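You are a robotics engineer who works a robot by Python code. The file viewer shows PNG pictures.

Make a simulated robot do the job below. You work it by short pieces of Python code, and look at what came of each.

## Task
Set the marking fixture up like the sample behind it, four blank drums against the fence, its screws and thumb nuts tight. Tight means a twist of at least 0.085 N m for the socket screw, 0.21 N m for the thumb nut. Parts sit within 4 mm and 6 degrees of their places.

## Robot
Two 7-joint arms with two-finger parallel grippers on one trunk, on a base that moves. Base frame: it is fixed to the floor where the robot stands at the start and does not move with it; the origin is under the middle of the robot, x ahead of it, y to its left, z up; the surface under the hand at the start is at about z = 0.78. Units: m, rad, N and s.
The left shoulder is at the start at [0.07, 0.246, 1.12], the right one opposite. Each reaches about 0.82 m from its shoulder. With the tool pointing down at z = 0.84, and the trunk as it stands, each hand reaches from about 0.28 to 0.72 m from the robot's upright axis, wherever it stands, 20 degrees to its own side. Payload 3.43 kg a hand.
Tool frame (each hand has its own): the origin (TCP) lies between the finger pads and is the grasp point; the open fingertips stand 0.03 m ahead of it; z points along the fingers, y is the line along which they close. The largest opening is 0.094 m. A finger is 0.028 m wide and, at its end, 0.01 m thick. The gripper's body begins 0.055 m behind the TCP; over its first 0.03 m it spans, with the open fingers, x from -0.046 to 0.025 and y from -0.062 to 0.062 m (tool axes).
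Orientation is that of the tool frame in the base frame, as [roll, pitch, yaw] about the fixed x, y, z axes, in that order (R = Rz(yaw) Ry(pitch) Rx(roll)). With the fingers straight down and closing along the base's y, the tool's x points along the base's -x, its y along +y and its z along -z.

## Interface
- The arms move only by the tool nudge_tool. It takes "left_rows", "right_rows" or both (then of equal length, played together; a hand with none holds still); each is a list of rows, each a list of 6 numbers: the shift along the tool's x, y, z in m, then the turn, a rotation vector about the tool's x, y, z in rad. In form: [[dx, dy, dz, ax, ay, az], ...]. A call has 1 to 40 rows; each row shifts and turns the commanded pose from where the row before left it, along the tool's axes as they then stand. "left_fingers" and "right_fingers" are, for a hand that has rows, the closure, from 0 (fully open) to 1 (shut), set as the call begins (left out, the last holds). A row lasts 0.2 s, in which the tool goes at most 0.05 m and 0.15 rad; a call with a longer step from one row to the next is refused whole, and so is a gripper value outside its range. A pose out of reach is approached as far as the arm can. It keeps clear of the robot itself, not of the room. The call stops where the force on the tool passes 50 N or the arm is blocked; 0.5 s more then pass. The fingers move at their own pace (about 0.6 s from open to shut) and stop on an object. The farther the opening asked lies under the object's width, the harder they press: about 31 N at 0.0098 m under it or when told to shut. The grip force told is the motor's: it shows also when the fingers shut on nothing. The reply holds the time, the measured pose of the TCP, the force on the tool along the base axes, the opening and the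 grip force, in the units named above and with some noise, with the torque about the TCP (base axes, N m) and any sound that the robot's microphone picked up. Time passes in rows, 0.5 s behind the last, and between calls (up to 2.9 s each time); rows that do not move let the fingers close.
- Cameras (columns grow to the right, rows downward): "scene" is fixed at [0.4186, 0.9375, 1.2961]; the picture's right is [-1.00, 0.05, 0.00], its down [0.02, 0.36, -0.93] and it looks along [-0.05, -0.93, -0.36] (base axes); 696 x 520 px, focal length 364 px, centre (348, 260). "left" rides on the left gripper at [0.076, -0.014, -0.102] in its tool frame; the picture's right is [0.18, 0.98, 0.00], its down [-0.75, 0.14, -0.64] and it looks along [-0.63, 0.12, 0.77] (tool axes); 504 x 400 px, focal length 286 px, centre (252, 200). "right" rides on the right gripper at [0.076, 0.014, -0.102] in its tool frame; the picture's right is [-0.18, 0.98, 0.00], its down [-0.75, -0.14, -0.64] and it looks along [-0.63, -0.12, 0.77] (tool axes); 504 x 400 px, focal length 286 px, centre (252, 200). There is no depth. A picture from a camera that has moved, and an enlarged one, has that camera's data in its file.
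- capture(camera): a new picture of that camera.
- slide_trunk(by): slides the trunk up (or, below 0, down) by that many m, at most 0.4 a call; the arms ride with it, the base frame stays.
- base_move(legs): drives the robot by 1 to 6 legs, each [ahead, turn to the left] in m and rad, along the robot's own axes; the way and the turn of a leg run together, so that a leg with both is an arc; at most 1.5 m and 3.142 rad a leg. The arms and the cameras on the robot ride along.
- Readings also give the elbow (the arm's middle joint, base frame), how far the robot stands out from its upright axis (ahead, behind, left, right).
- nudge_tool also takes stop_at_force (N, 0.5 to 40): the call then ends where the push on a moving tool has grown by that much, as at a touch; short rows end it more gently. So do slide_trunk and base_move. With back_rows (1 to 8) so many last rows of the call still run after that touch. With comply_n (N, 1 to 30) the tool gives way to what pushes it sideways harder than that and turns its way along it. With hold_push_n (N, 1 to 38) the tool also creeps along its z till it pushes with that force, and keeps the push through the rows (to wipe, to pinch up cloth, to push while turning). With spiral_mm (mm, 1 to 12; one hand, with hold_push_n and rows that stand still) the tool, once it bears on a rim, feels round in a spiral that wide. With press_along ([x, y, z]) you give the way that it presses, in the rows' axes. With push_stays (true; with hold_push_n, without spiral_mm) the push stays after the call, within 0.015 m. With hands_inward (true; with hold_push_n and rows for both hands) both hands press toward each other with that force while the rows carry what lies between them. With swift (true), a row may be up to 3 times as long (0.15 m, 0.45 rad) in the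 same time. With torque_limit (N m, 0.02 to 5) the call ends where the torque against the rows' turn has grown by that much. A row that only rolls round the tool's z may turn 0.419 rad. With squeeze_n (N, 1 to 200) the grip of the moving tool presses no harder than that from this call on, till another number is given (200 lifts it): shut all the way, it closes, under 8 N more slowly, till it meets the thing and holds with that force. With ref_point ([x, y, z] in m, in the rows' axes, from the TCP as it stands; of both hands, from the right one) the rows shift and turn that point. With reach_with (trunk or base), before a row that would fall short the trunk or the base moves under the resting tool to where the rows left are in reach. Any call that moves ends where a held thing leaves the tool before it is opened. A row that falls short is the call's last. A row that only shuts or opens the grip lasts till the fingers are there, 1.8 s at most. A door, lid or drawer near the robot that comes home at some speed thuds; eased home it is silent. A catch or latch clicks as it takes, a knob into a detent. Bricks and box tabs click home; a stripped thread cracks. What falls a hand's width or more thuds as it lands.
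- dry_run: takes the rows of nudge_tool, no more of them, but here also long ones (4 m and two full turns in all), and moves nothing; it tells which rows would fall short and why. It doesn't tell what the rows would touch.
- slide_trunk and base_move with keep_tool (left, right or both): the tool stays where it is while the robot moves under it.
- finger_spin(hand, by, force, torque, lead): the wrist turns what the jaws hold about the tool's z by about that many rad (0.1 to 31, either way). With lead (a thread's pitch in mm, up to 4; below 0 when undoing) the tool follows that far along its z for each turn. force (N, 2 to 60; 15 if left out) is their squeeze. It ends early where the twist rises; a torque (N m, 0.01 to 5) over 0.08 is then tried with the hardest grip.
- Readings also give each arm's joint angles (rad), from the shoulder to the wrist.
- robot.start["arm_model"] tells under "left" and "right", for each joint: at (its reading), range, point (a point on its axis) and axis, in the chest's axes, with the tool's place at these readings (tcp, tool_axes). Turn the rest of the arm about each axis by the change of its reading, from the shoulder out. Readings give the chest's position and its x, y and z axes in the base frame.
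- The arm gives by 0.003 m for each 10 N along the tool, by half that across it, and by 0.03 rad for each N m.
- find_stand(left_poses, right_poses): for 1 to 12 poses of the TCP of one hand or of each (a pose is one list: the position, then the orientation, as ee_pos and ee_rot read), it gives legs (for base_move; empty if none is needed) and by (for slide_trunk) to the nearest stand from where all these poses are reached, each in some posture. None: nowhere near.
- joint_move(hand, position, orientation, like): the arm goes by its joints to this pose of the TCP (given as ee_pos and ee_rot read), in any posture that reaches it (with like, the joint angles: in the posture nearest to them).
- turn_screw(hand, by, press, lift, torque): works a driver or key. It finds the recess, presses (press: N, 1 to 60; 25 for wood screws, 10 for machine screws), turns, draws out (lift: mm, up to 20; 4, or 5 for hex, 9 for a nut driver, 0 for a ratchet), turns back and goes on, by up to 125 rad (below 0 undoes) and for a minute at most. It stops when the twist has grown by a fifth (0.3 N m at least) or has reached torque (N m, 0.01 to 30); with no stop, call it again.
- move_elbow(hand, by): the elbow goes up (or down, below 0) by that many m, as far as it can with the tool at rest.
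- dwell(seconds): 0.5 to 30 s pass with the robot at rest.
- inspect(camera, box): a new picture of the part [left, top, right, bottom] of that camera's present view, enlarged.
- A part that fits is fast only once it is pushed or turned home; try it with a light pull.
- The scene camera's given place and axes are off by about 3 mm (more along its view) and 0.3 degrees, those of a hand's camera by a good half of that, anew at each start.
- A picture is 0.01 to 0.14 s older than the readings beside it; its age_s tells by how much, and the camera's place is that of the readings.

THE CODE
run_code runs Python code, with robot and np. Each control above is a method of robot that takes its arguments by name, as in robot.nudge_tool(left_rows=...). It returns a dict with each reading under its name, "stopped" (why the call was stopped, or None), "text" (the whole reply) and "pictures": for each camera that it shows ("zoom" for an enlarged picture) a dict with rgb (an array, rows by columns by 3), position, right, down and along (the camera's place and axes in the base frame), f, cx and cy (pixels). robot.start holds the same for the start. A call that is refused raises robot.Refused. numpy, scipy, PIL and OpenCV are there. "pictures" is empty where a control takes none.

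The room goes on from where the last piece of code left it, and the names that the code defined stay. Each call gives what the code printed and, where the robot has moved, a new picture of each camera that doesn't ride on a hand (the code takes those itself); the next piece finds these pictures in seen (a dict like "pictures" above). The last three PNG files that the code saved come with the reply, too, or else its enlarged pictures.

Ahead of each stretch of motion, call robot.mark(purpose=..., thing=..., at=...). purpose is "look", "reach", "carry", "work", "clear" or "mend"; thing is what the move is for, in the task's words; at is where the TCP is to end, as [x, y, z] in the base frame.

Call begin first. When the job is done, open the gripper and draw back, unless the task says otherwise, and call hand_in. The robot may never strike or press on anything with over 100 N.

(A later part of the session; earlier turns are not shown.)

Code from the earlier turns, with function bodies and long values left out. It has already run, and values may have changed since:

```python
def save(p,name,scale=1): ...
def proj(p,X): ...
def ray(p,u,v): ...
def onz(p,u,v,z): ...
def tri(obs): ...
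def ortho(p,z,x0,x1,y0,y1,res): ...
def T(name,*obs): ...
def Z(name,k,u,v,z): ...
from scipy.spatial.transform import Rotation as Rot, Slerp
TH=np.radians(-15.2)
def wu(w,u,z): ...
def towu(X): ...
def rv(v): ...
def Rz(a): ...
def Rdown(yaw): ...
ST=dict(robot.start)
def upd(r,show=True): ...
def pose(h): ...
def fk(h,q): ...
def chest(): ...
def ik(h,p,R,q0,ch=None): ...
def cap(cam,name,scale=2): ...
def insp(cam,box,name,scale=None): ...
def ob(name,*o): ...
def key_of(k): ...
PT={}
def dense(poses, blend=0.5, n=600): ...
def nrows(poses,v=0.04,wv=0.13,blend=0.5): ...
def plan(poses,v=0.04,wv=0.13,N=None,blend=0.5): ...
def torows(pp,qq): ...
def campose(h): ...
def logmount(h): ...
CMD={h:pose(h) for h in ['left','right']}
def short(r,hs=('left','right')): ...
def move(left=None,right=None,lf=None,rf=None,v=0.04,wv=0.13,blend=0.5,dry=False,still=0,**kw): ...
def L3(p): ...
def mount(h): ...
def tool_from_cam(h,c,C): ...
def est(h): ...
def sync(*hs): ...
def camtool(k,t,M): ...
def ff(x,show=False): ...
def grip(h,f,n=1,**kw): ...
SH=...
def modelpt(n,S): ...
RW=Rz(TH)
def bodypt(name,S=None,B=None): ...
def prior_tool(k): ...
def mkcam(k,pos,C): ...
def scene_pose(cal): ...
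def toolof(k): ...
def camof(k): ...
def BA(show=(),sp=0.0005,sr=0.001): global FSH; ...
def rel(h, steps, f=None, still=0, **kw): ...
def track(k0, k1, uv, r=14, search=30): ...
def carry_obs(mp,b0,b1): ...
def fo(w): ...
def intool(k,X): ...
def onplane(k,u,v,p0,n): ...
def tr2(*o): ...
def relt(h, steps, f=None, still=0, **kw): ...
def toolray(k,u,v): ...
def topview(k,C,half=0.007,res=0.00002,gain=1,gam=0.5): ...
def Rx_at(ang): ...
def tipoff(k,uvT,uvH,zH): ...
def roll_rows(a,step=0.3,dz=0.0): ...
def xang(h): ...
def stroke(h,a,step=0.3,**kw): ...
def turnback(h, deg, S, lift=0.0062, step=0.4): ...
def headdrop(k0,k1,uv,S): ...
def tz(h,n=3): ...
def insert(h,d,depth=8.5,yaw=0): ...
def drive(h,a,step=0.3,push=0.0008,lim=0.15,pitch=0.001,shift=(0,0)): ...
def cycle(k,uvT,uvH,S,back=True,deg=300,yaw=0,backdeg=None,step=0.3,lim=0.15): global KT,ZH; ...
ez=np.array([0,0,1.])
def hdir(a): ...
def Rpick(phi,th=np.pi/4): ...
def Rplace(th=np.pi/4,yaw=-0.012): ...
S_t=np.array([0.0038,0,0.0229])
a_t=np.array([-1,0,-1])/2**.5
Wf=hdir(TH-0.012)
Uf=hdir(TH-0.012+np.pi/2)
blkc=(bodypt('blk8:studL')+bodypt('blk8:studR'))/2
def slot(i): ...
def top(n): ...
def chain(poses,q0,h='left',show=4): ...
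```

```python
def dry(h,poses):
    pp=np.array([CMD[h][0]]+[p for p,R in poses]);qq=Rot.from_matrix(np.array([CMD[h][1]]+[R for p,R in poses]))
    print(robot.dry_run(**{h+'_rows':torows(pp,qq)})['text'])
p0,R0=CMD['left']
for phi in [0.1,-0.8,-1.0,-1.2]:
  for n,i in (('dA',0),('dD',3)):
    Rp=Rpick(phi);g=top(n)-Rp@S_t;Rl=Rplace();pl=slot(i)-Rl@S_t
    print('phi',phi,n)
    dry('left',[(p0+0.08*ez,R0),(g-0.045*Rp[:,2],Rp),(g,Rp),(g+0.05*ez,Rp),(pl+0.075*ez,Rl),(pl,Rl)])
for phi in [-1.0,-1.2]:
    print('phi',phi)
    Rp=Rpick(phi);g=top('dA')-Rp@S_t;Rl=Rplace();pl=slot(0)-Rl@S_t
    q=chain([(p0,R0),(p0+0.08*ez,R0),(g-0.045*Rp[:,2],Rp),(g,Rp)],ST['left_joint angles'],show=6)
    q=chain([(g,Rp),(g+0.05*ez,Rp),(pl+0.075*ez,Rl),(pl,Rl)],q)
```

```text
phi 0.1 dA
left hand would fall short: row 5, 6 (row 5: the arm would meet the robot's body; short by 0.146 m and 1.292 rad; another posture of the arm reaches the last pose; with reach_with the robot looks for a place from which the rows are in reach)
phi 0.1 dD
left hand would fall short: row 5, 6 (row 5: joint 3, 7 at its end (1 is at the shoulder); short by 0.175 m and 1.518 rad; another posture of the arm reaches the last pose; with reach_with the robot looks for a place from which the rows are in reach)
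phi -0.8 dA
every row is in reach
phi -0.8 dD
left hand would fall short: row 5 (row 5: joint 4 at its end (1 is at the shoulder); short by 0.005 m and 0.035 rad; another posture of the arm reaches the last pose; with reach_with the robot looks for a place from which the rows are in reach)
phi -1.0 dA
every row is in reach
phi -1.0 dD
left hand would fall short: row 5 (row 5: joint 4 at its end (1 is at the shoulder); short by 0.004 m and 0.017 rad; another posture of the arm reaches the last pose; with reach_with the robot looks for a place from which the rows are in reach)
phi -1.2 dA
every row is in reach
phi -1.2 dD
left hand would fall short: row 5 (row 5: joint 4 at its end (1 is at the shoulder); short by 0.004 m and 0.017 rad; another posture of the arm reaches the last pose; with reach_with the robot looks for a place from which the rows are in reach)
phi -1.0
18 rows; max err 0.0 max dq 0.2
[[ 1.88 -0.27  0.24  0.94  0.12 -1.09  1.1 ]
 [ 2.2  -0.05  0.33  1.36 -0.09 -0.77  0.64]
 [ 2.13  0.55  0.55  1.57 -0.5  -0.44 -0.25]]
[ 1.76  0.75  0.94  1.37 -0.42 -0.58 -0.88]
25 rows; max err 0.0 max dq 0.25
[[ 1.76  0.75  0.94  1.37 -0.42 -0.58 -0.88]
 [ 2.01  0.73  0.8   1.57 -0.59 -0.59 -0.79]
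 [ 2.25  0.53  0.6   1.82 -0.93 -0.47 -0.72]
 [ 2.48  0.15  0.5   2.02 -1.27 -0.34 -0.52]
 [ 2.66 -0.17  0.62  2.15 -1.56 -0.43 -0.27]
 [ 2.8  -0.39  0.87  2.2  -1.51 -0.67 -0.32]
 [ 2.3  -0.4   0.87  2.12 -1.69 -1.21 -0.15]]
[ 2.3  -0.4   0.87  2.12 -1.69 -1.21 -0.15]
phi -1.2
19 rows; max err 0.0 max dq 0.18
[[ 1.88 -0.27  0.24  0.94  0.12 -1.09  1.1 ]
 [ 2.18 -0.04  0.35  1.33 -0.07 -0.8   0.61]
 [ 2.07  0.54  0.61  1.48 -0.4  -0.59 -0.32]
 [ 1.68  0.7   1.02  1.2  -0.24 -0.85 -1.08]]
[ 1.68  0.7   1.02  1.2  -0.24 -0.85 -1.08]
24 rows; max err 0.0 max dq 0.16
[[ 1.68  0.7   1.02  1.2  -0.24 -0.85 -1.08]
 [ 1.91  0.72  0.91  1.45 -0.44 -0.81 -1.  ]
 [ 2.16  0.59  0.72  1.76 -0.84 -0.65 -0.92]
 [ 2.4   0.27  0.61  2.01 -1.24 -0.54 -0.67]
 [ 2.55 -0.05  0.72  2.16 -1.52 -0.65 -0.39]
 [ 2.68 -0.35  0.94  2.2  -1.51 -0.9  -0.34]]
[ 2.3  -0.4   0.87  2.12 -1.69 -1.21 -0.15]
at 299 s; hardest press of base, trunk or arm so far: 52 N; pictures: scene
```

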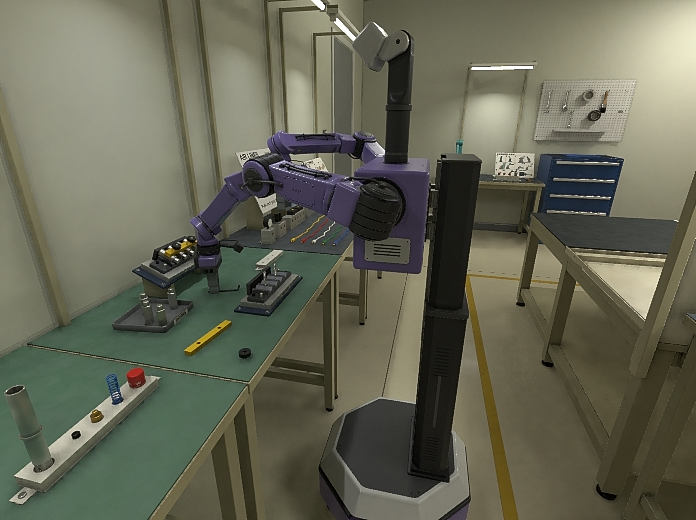

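```python
PHI=-1.0
Rp=Rpick(PHI);g=top('dA')-Rp@S_t
sync('left');p0,R0=CMD['left']
robot.mark(purpose='clear',thing='hex key',at=L3(p0+0.03*ez))
r=relt('left',[(0,0,0),(0,0,0),(0,0,-4),(0,0,-12),(0,0,-16)],f=fo(0.032))
p0,R0=CMD['left']
pre=g-0.035*Rp[:,2]+0.005*ez
robot.mark(purpose='reach',thing='blank drum',at=L3(pre))
r=move(left=[(p0+0.075*ez+0.03*hdir(TH+np.pi/2),R0),(pre-0.02*Rp[:,2]+0.01*ez,Rp),(pre,Rp)])
cap('left','l6');insp('left',[170,40,350,183],'z158');insp('scene',[125,265,205,325],'z159')
```

```text
t 301.1 stopped None
left wuz [798.8  68.  841.9] dCMD [ 1.1  0.1 -0.2] [-0. -0.  0.] F [ 0.5 -0.2 -0.4] T [0.   0.   0.03] w 0.0317 g 0.1 q [1.958, -0.248, 0.286, 0.986, 0.105, -1.143, 1.127]
  > left joints allow a turn about the tool's z of: [4.712, -1.396]
  > hardest press of base, trunk or arm so far: 52 N
  > stops so far: 1
t 304.9 stopped None
left wuz [828.1 231.8 896.5] dCMD [-0.6  0.4  0.6] [-1.  2.  4.] F [0.1 0.1 0.6] T [-0.01  0.04  0.02] w 0.0317 g 0.0 q [1.859, 0.831, 0.897, 1.461, -0.438, -0.623, -0.833]
  > left joints allow a turn about the tool's z of: [2.443, -4.712]
  > hardest press of base, trunk or arm so far: 52 N
  > stops so far: 1
at 305 s; hardest press of base, trunk or arm so far: 52 N; pictures: scene, l6.png, z158.png, z159.png
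```

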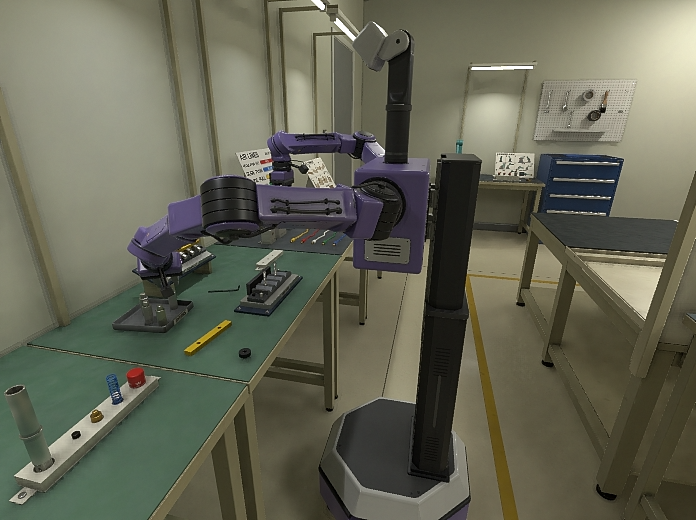

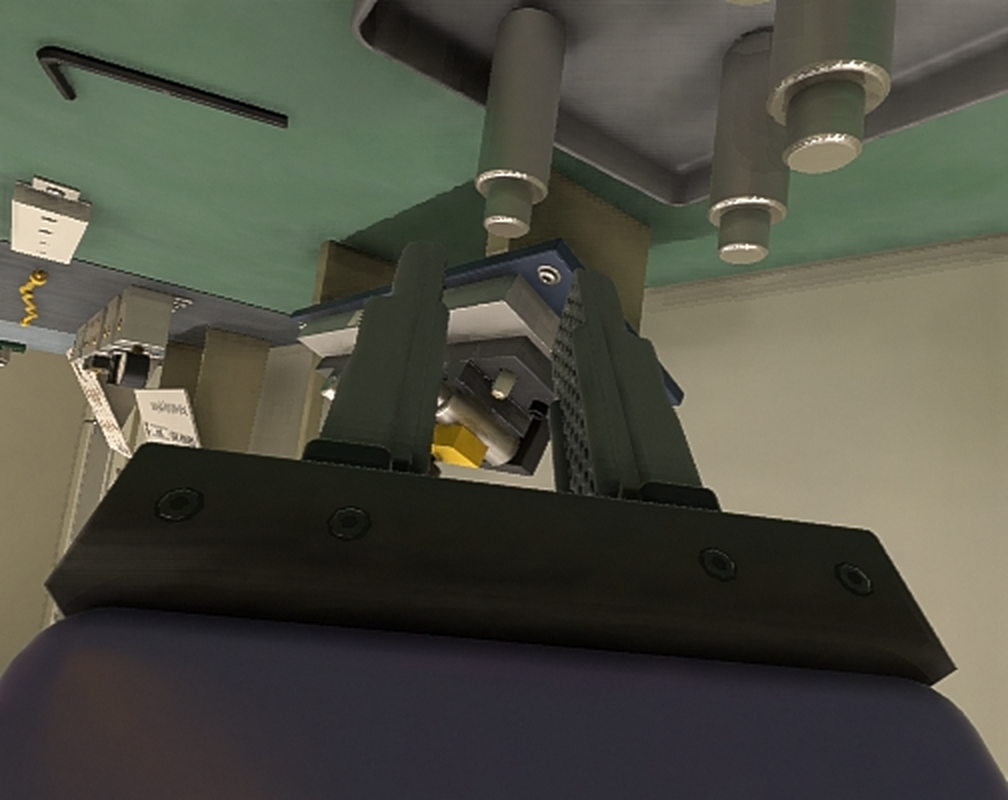

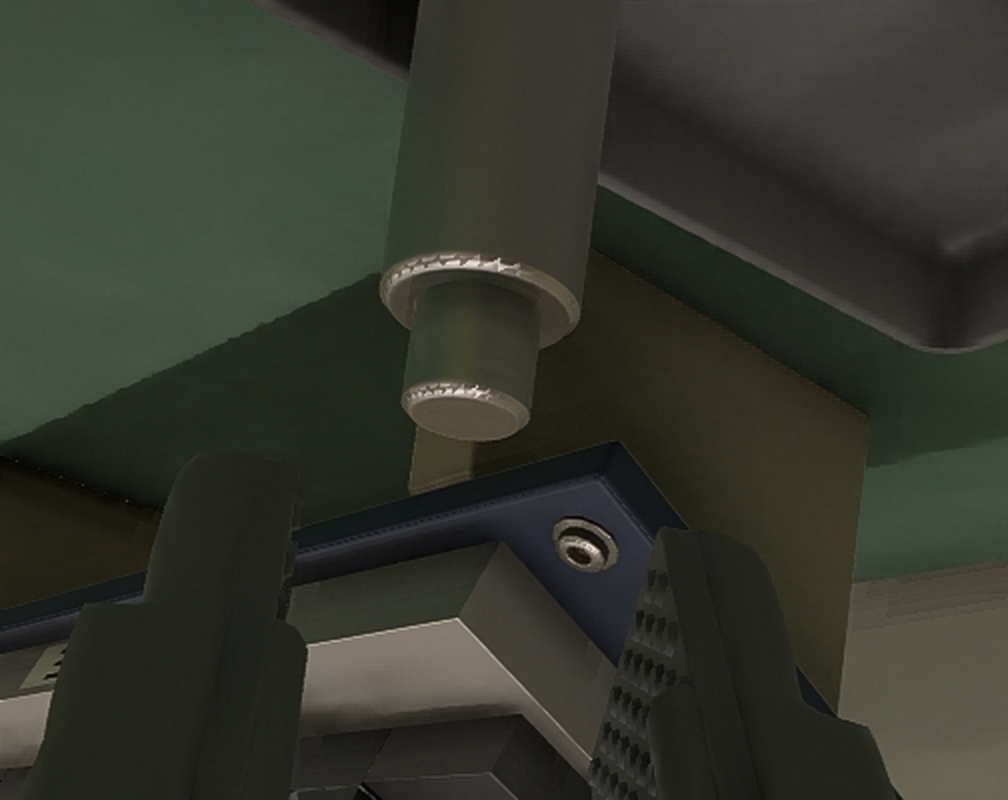

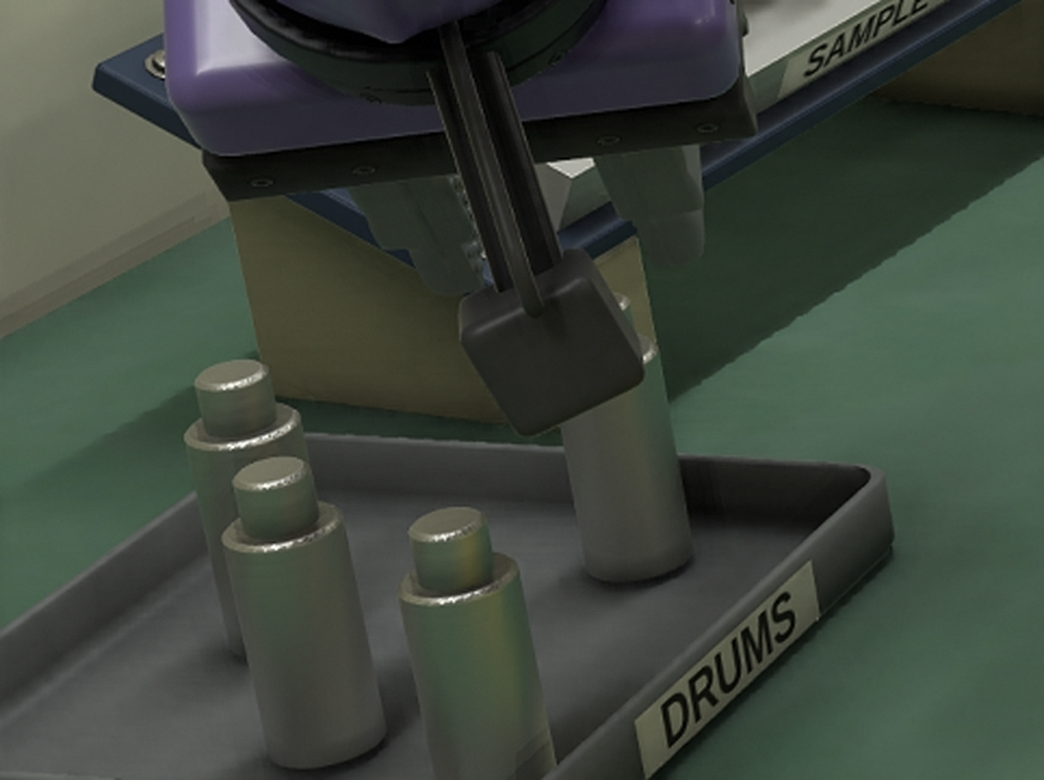

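```python
insp('left',[340,15,470,140],'z160')
X,res=tr2(('z158',465,416),('z154',639,126));print(towu(X)*1e3,res,intool('z158',X))
```

```text
[827.2175 225.5986 860.4056] [0. 0.] [21.36 -2.96 28.79]
at 305 s; hardest press of base, trunk or arm so far: 52 N; pictures: z160.png
```

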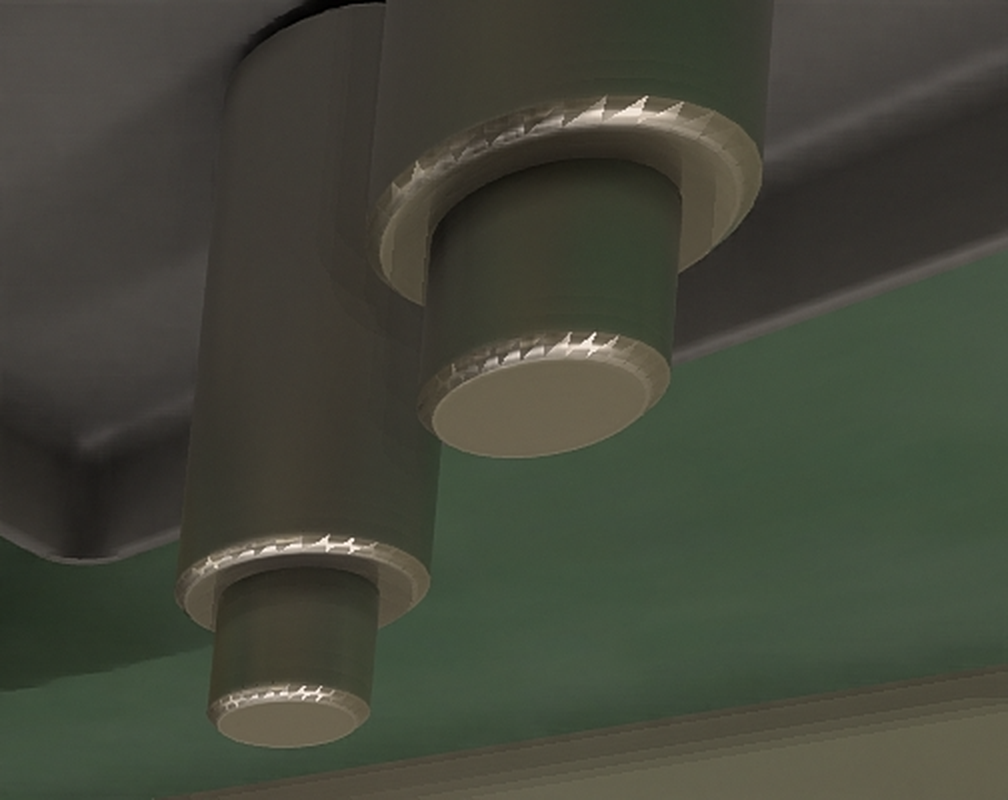

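```python
ob('dC',('z160',541,408),('z154',414,243),('z159',269,470));ob('dD',('z160',288,723),('z154',388,175),('z159',232,374));ob('dA',('z158',465,418),('z154',639,126));ob('dB',('z154',538,279),('z159',446,523))
import io,contextlib
def BAq(show=()):
    s=io.StringIO()
    with contextlib.redirect_stdout(s): BA(show=show)
    L=s.getvalue().split('\n');print(L[0])
    for l in L:
        if l.split(' ')[0] in show: print(l)
BAq(['dA','dB','dC','dD'])
from PIL import Image,ImageDraw
def circ(c,a,r,n=60):
    a=a/np.linalg.norm(a);e1=np.cross(a,[0.3,0.5,0.81]);e1/=np.linalg.norm(e1);e2=np.cross(a,e1);t=np.linspace(0,2*np.pi,n)
    return c+r*(np.cos(t)[:,None]*e1+np.sin(t)[:,None]*e2)
DR=dict(R=0.012,r=0.007,L=0.0665,l=0.013,ch=0.001)
def drumcircs(S,a):
    d=DR;return [circ(S,a,d['r']-d['ch']),circ(S-a*d['ch'],a,d['r']),circ(S-a*d['l'],a,d['r']),circ(S-a*(d['l']+d['ch']),a,d['R']),circ(S-a*(d['L']-d['ch']),a,d['R'])]
def overlay(k,curves,name,col=(255,0,0)):
    im=Image.open(k+'.png').convert('RGB');d=ImageDraw.Draw(im);c=camof(k)
    for cv in curves:
        uv=proj(c,np.array(cv));d.line([tuple(x) for x in uv],fill=col,width=1)
    im.save(name+'.png')
overlay('z160',drumcircs(PT['dC'],ez)+drumcircs(PT['dD'],ez),'o1');overlay('z158',drumcircs(PT['dA'],ez),'o2');overlay('z154',sum([drumcircs(PT[n],ez) for n in ('dA','dB','dC','dD')],[]),'o3')
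print(intool('z158',PT['dA']))
```

```text
rms 0.81 scene [ 1.8  3.7  5.2  3.5  3.9 -6.2] L [  77.4  -14.1 -103.    -1.4    0.8    2.5] R [  77.3   14.6 -102.3   -1.2   -0.1   -1. ] fing [14.   0.6 30.1]
dA [848.5 199.2 846.6] {'z3': 1.6, 'z13': 1.3, 'z20': 1.1, 'z26': 1.0, 'z158': 1.0, 'z154': 1.2}
dB [810.2 294.7 846.5] {'z3': 0.9, 'z13': 1.4, 'z20': 0.6, 'z26': 0.7, 'z35': 1.4, 'z154': 0.8, 'z159': 0.5}
dC [859.9 283.6 846.5] {'z3': 0.7, 'z20': 1.4, 'z26': 0.7, 'z35': 0.5, 'z160': 0.4, 'z154': 0.3, 'z159': 2.3}
dD [899.7 246.9 846.7] {'z35': 0.4, 'z3': 1.4, 'z26': 0.4, 'z160': 1.0, 'z154': 0.5, 'z159': 0.2}
[ 7.32 -0.07 61.68]
at 305 s; hardest press of base, trunk or arm so far: 52 N; pictures: o1.png, o2.png, o3.png
```

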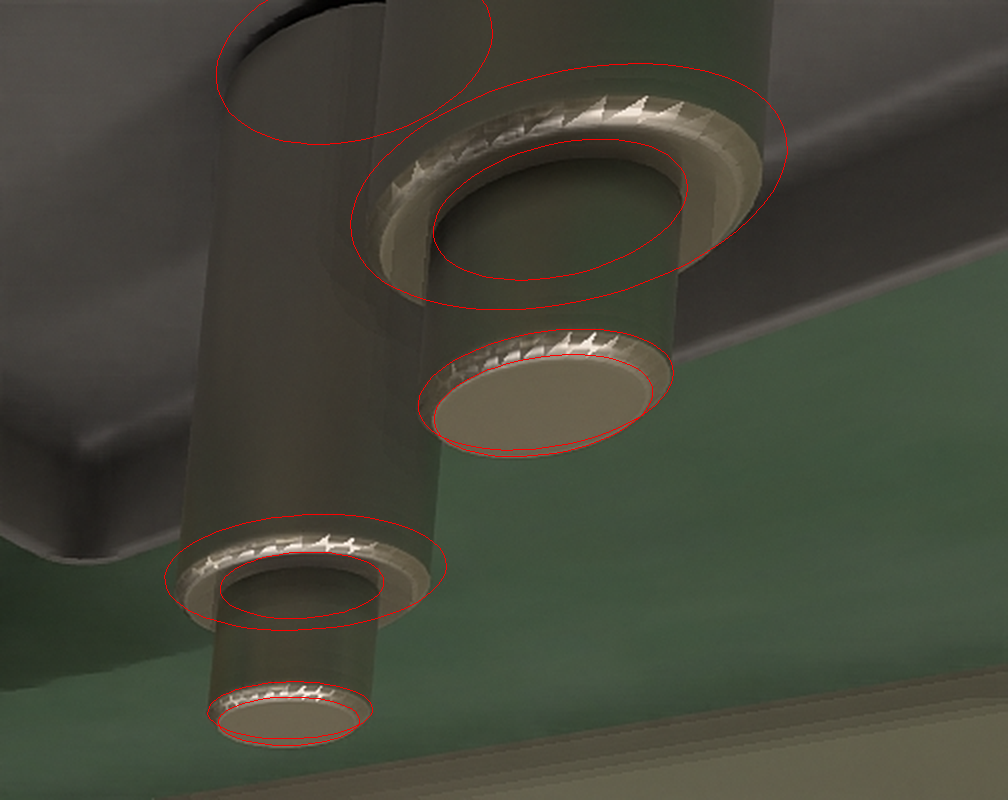

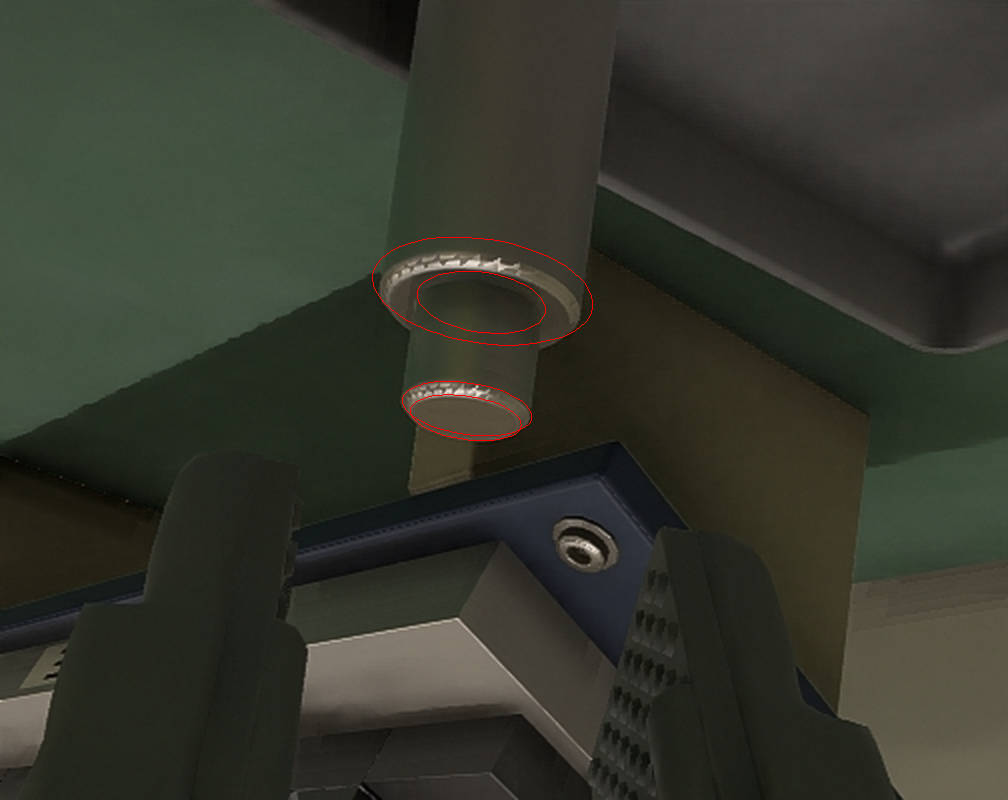

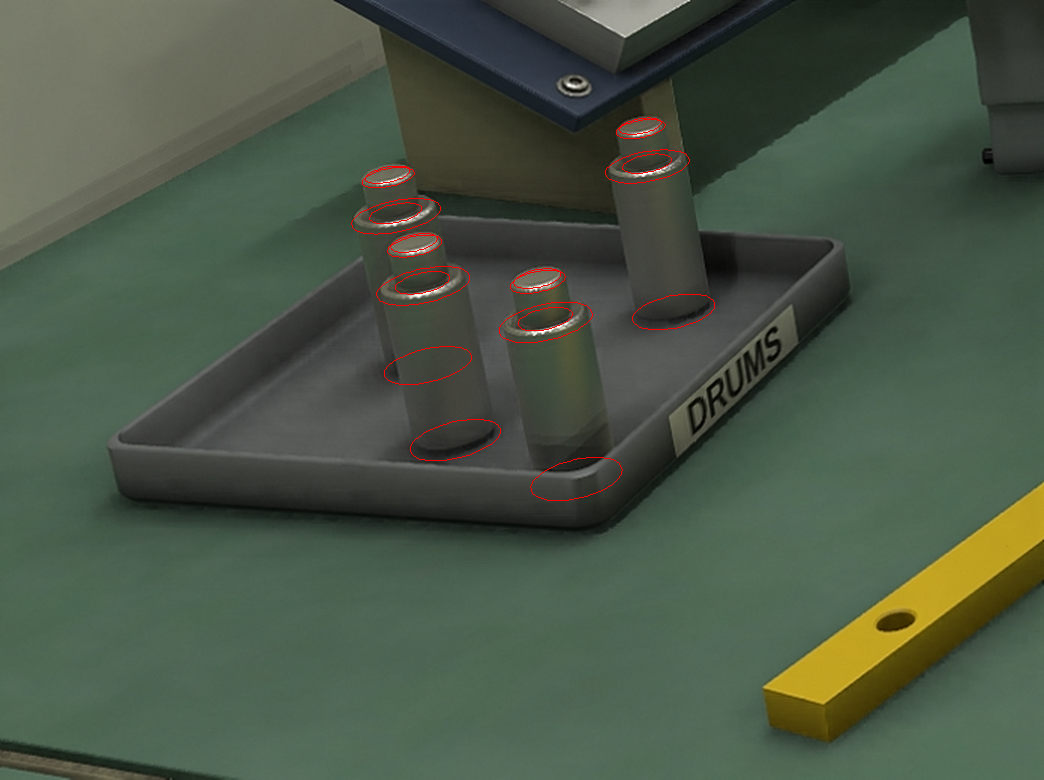

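```python
DR=dict(R=0.0108,r=0.0069,L=0.0645,l=0.0118,ch=0.0009)
overlay('z160',drumcircs(PT['dC'],ez)+drumcircs(PT['dD'],ez),'o1');overlay('z154',sum([drumcircs(PT[n],ez) for n in ('dA','dB','dC','dD')],[]),'o3')
blkc=(bodypt('blk8:studL')+bodypt('blk8:studR'))/2
def B_(w,u,z): p=blkc+Wf*w/1e3+Uf*u/1e3;p[2]=z/1e3;return p
print({k:round(v*1e3,1) for k,v in SH.items()})
pf=B_(-25.8,0,0)
for nm,(u,v) in dict(apex3=(543,511),apex2=(612,439),apex1=(683,371),apex0=(746,307),l3=(519,499),r3=(559,446),l2=(593,416),r2=(630,377),l1=(660,348),r1=(698,310),l0=(727,284),r0=(759,248),end=(504,515)).items():
    X=onplane('z156',u,v,pf,Wf);print(nm,round((X-blkc)@Uf*1e3,1),round(X[2]*1e3,1))
```

```text
{'hw': np.float64(13.1), 'hu': np.float64(93.0), 'pw': np.float64(47.8), 'pu': np.float64(113.6), 'bw': np.float64(25.8), 'bu': np.float64(108.8), 'ft': np.float64(11.7), 'su': np.float64(75.8), 'sh': np.float64(11.9), 'du': np.float64(38.0), 'dh': np.float64(55.8), 'fw': np.float64(34.2), 'fu': np.float64(74.2), 'fh': np.float64(37.2), 'fth': np.float64(10.4)}
apex3 57.1 816.3
apex2 20.5 816.9
apex1 -19.5 816.1
apex0 -57.2 816.2
l3 68.0 824.2
r3 47.1 827.1
l2 29.3 826.4
r2 9.0 826.9
l1 -7.8 826.8
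r1 -29.8 826.9
l0 -47.1 826.3
r0 -66.9 827.4
end 75.6 823.9
at 305 s; hardest press of base, trunk or arm so far: 52 N; pictures: o1.png, o3.png
```

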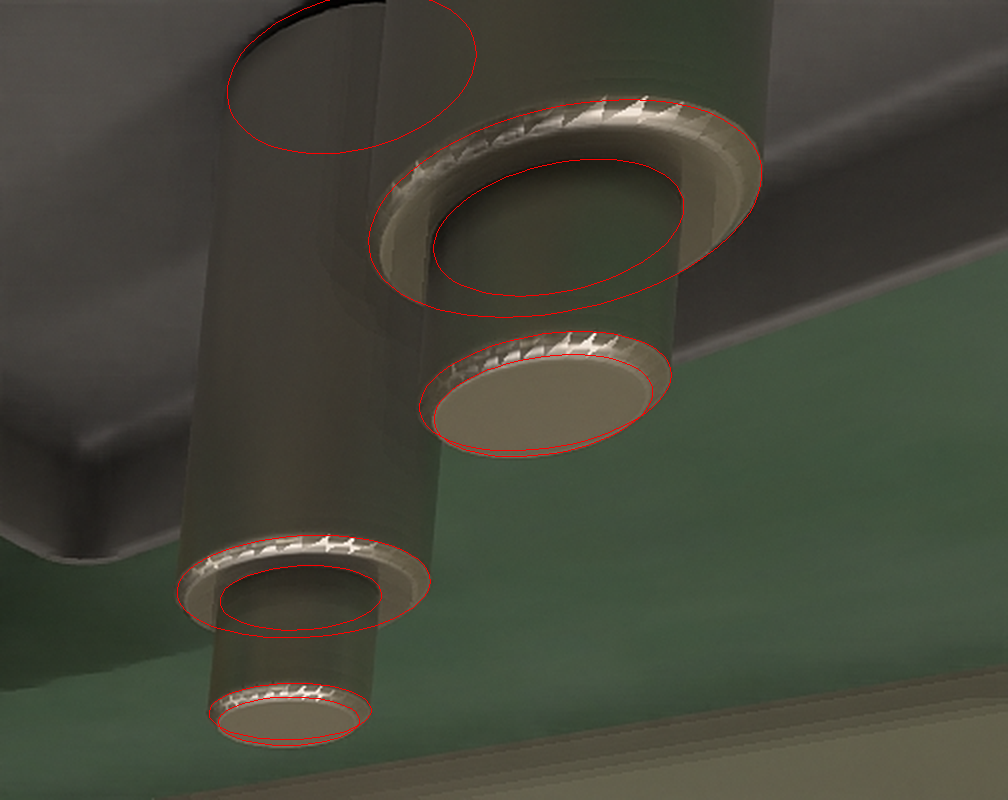

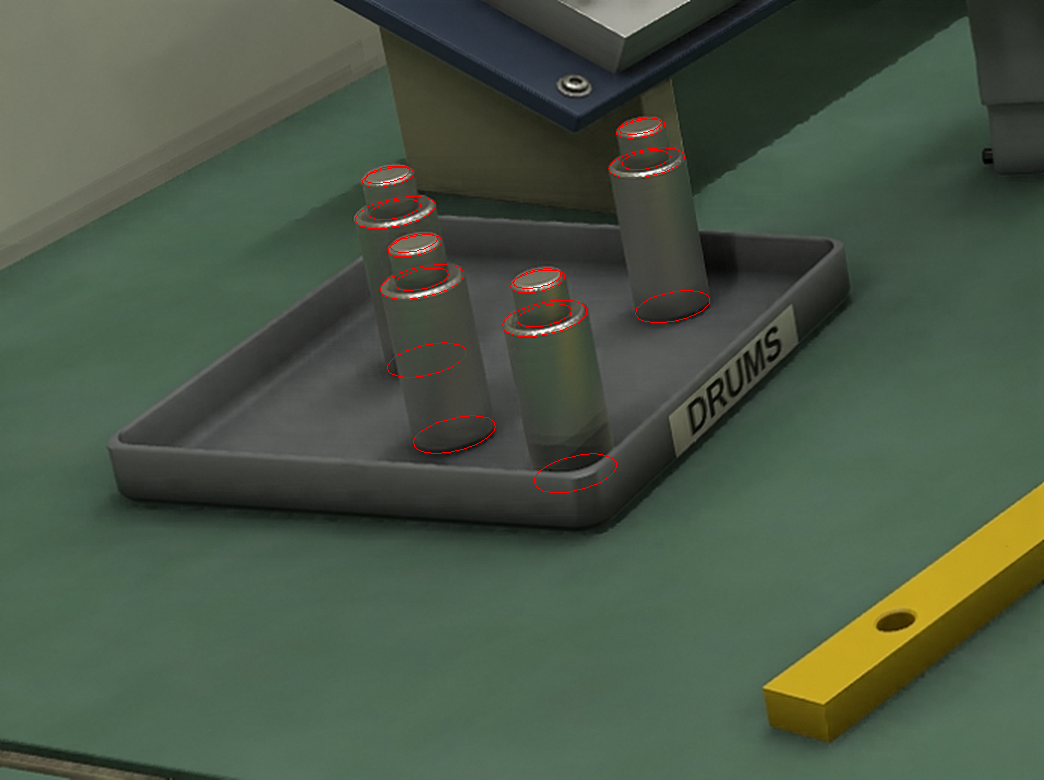

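```python
DR=dict(R=0.0109,r=0.007,L=0.064,l=0.012,ch=0.001)
S_t=np.array([0.00435,0,0.02385])
def slot(i):
    p=blkc+Uf*(-0.057+0.038*i)+Wf*(0.0341-0.064);p[2]=0.8316;return p
d=intool('z158',PT['dA'])-S_t*1e3;print(d)
robot.mark(purpose='reach',thing='blank drum',at=L3(PT['dA']-Rp@S_t))
r=relt('left',[d*f for f in (0.2,0.3,0.27,0.16,0.07)])
insp('left',[200,80,310,168],'z161');insp('scene',[145,280,195,318],'z162')
def fingers(k,wd=None,h='left'):
    p,R=toolof(k);wd=ST[h+'_width'] if wd is None else wd;out=[]
    for s in (-1,1):
        y=s*(wd/2+0.0003);out.append([p+R@np.array(x) for x in [(0.014,y,0.0),(0.014,y,0.03),(-0.014,y,0.03),(-0.014,y,0.0)]])
    return out
overlay('z161',drumcircs(PT['dA'],ez)+fingers('z161'),'o1');print(intool('z161',PT['dA']))
```

```text
[ 2.97 -0.07 37.83]
t 306.4 stopped None
left wuz [841.6 210.  867.4] dCMD [ 0.8 -0.8  0.7] [ 0. -0. -0.] F [0.1 0.  0.5] T [ 0.    0.03 -0.03] w 0.0317 g 0.1 q [1.759, 0.742, 0.932, 1.37, -0.417, -0.578, -0.878]
  > left joints allow a turn about the tool's z of: [2.443, -4.712]
  > hardest press of base, trunk or arm so far: 52 N
  > stops so far: 1
[ 4.49  0.2  24.02]
at 306 s; hardest press of base, trunk or arm so far: 52 N; pictures: scene, z161.png, z162.png, o1.png
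```

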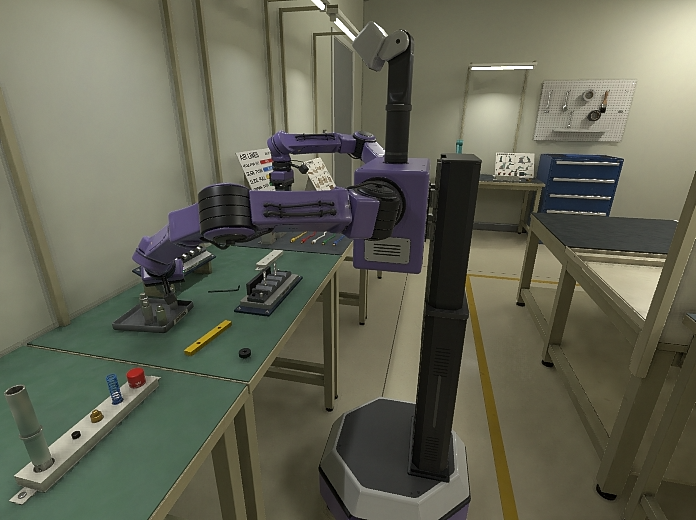

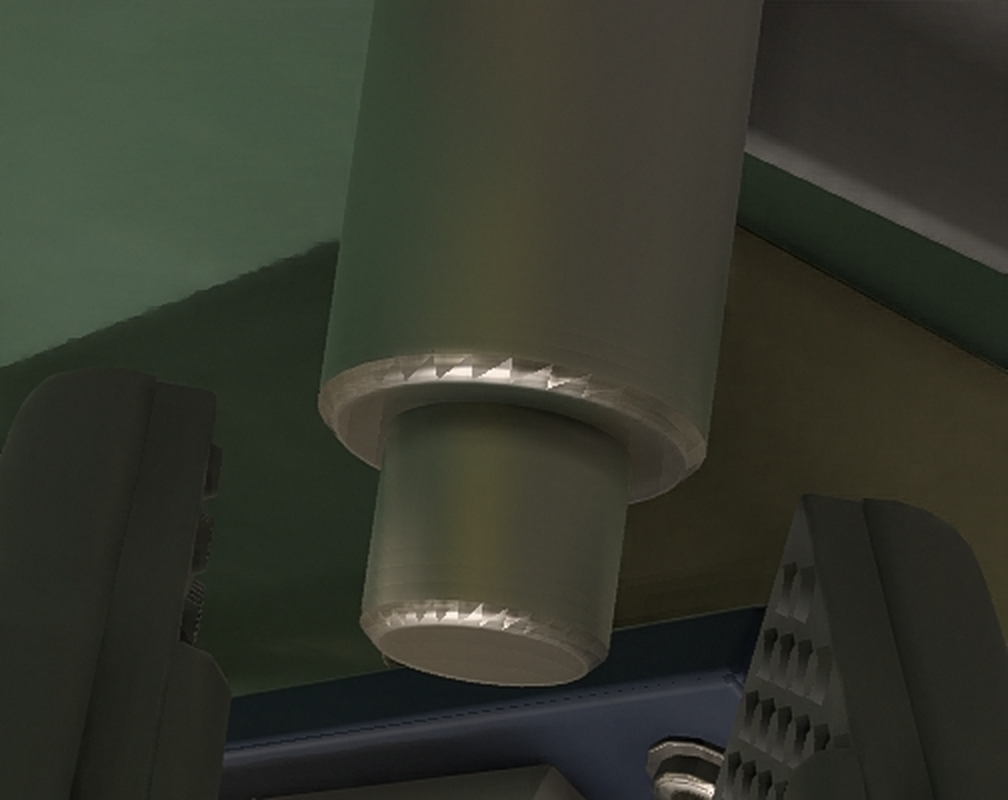

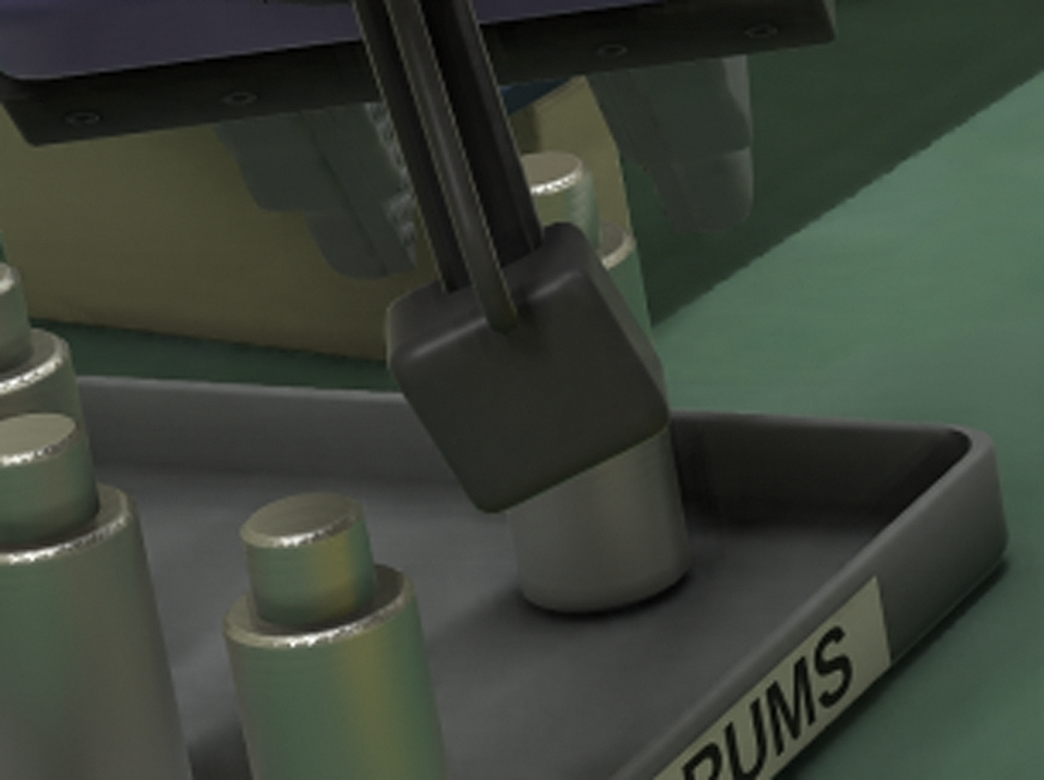

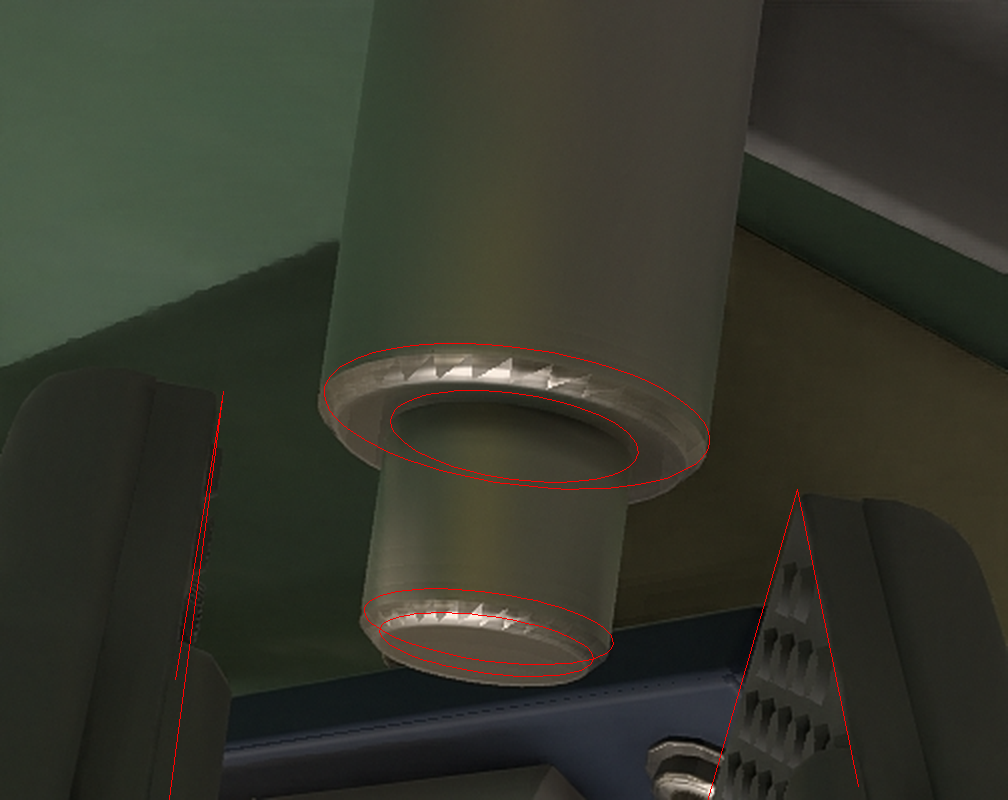

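```python
r=relt('left',[a_t*0.7])
r=grip('left',1.0,squeeze_n=200)
F0=np.array(ST['left_ft_force'])
insp('left',[200,80,310,168],'z163')
overlay('z163',drumcircs(toolof('z163')[0]+toolof('z163')[1]@S_t,toolof('z163')[1]@a_t)+fingers('z163'),'o1')
```

```text
t 306.9 stopped None
left wuz [842.7 211.5 867.4] dCMD [ 0.1  0.4 -0.1] [-1. -0. -0.] F [-0.5  0.4 -0.6] T [ 0.01  0.   -0.04] w 0.0317 g 0.0 q [1.761, 0.742, 0.932, 1.37, -0.417, -0.578, -0.876]
  > left joints allow a turn about the tool's z of: [2.443, -4.712]
  > hardest press of base, trunk or arm so far: 52 N
  > stops so far: 1
t 307.4 stopped None
left wuz [842.6 211.4 867.4] dCMD [-0.   0.4 -0.1] [-1.  1. -2.] F [0.5 0.1 0.1] T [ 0.03  0.01 -0.02] w 0.0129 g 31.1 q [1.761, 0.742, 0.932, 1.37, -0.417, -0.579, -0.876]
  > left joints allow a turn about the tool's z of: [2.443, -4.712]
  > hardest press of base, trunk or arm so far: 52 N
  > stops so far: 1
at 307 s; hardest press of base, trunk or arm so far: 52 N; pictures: scene, z163.png, o1.png
```

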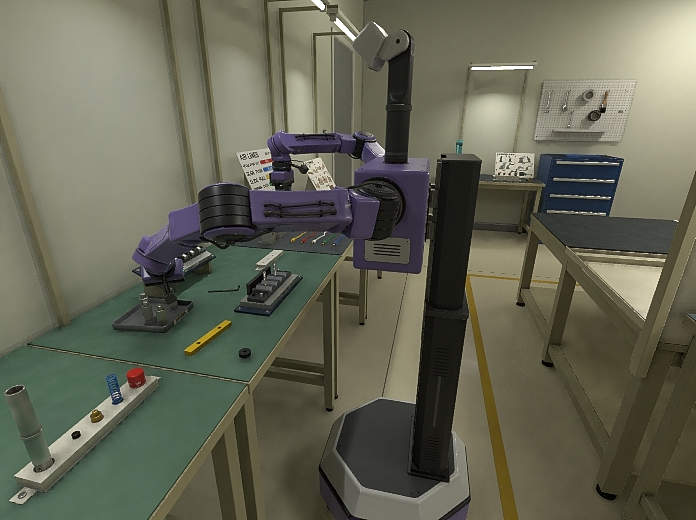

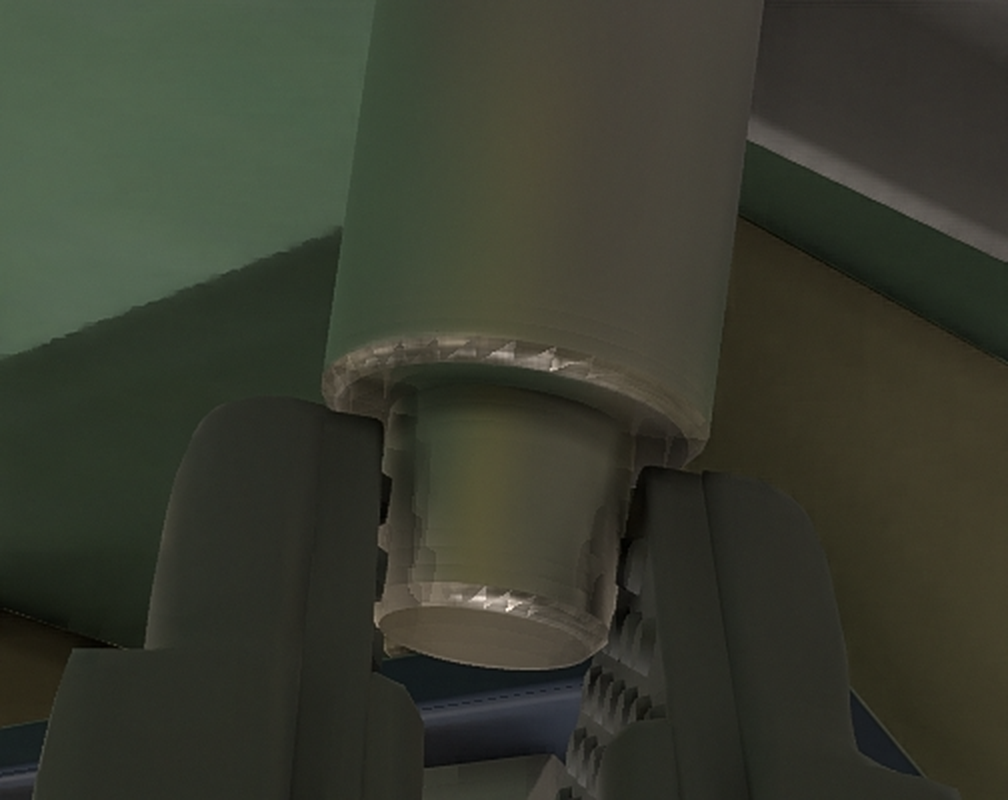

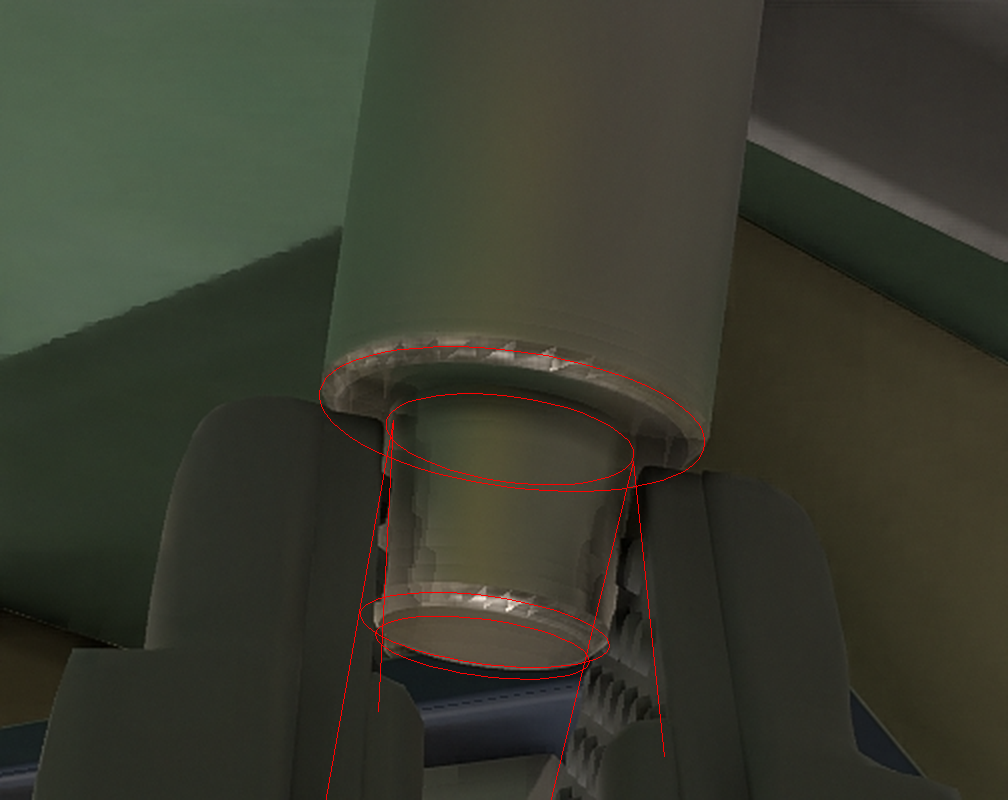

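```python
def boxd(X,lo,hi): 
    d=np.maximum(np.maximum(np.array(lo)-X,X-np.array(hi)),0);return np.linalg.norm(d,axis=-1)
OBST=dict(sample=((893,-110,779),(1030,185,945)),fence=((649,-38,800),(661,112,840)),block=((588,-72,779),(643,148,827)),plate=((555,-95,779),(678,170,803)),studL=((612,72,800),(620,80,870)),studR=((611,-4,800),(619,4,870)),table=((490,-900,700),(1200,900,779)),tray=((790,140,779),(945,330,796)))
def handpts(wd=0.014,drum=True):
    o={}
    o['fing']=np.array([(x,s*y,z) for x in(-.014,0,.014) for s in(-1,1) for y in (wd/2,wd/2+.011) for z in (.03,.015,0,-.02)])
    o['body']=np.array([(x,y,z) for x in(-.046,-.01,.025) for y in(-.062,-.03,0,.03,.062) for z in(-.055,-.085,-.12)])
    o['cam']=np.array([(.076+a,-.014+b,-.102+c) for a in(-.012,.032) for b in(-.018,.018) for c in(-.03,.014)])
    if drum:o['drum']=np.vstack([circ(S_t-a_t*t,a_t,0.011,9) for t in (.012,.03,.047,.064)])
    return o
def clear(poses,pts,extra={},skip=0,lim=25):
    pp,qq=plan(poses,N=80);ob_=dict(OBST,**extra);out={}
    for nm,X in pts.items():
        Y=np.array([(p+X@R.T)@RW*1e3 for p,R in zip(pp,qq.as_matrix())])[skip:]
        for on,(lo,hi) in ob_.items():
            d=boxd(Y,lo,hi).min(1)
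            if d.min()<lim: out[nm+'-'+on]=(round(d.min(),1),int(d.argmin())+skip)
    print(out)
def drumbox(n): c=towu(PT[n])*1e3;return ((c[0]-11,c[1]-11,780),(c[0]+11,c[1]+11,847))
sync('left');p0,R0=CMD['left'];Rl=Rplace();pl=slot(0)-Rl@S_t
path=[(p0+0.05*ez,R0),(pl+0.075*ez-0.005*Wf,Rl),(pl+0.012*ez-0.005*Wf,Rl)]
clear([CMD['left']]+path,handpts(),{n:drumbox(n) for n in('dB','dC','dD')})
move(left=path,dry=True)
robot.mark(purpose='carry',thing='blank drum',at=L3(pl))
r=rel('left',[(0,0,4),(0,0,10),(0,0,14),(0,0,8)],still=3);print(r.get('left_mean force'))
```

```text
{'fing-sample': (np.float64(20.8), 0), 'fing-block': (np.float64(11.5), 80), 'fing-plate': (np.float64(23.3), 80), 'fing-studR': (np.float64(19.8), 64), 'drum-fence': (np.float64(5.4), 79), 'drum-block': (np.float64(5.7), 80), 'drum-studR': (np.float64(4.2), 77), 'drum-table': (np.float64(4.6), 0), 'drum-tray': (np.float64(0.0), 0)}
24 every row is in reach
t 308.9 stopped None
left wuz [841.8 210.1 904.4] dCMD [-0.8 -1.   0.9] [ 2. -0.  1.] F [-1.2  1.3 -0.5] T [-0.01  0.01 -0.03] w 0.0129 g 31.0 q [1.854, 0.763, 0.918, 1.41, -0.44, -0.63, -0.784]
  > left joints allow a turn about the tool's z of: [2.618, -4.712]
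  > hardest press of base, trunk or arm so far: 52 N
  > stops so far: 1
[-0.11, 0.39, -1.42]
at 309 s; hardest press of base, trunk or arm so far: 52 N; pictures: scene
```

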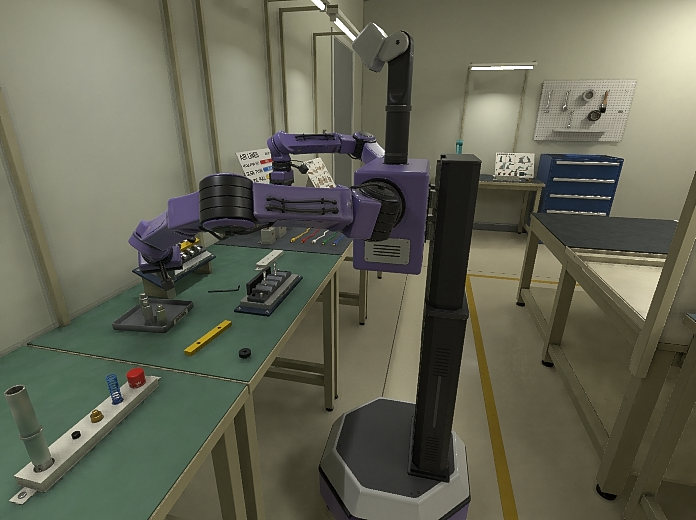

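```python
sync('left');p0,R0=CMD['left']
path=[(p0+0.02*ez,R0),(pl+0.08*ez-0.006*Wf,Rl),(pl+0.04*ez-0.006*Wf,Rl)]
clear([CMD['left']]+path,handpts(),{n:drumbox(n) for n in('dB','dC','dD')})
r=move(left=path,wv=0.12)
cap('left','l7');insp('left',[200,80,310,168],'z164');insp('scene',[245,240,315,293],'z165')
```

```text
{'fing-sample': (np.float64(21.6), 0), 'fing-studR': (np.float64(21.5), 80), 'drum-fence': (np.float64(21.7), 80), 'drum-studR': (np.float64(4.6), 80), 'drum-tray': (np.float64(23.8), 0)}
t 314.3 stopped None
left wuz [559.8 -17.1 886. ] dCMD [1.2 1.1 0.6] [-2.  1. -2.] F [ 0.8  0.3 -1.3] T [-0.02  0.07  0.  ] w 0.0129 g 31.2 q [2.307, -0.253, 0.97, 2.178, -1.611, -1.323, -0.236]
  > left joints allow a turn about the tool's z of: [2.618, -3.142]
  > hardest press of base, trunk or arm so far: 52 N
  > stops so far: 1
at 314 s; hardest press of base, trunk or arm so far: 52 N; pictures: scene, l7.png, z164.png, z165.png
```

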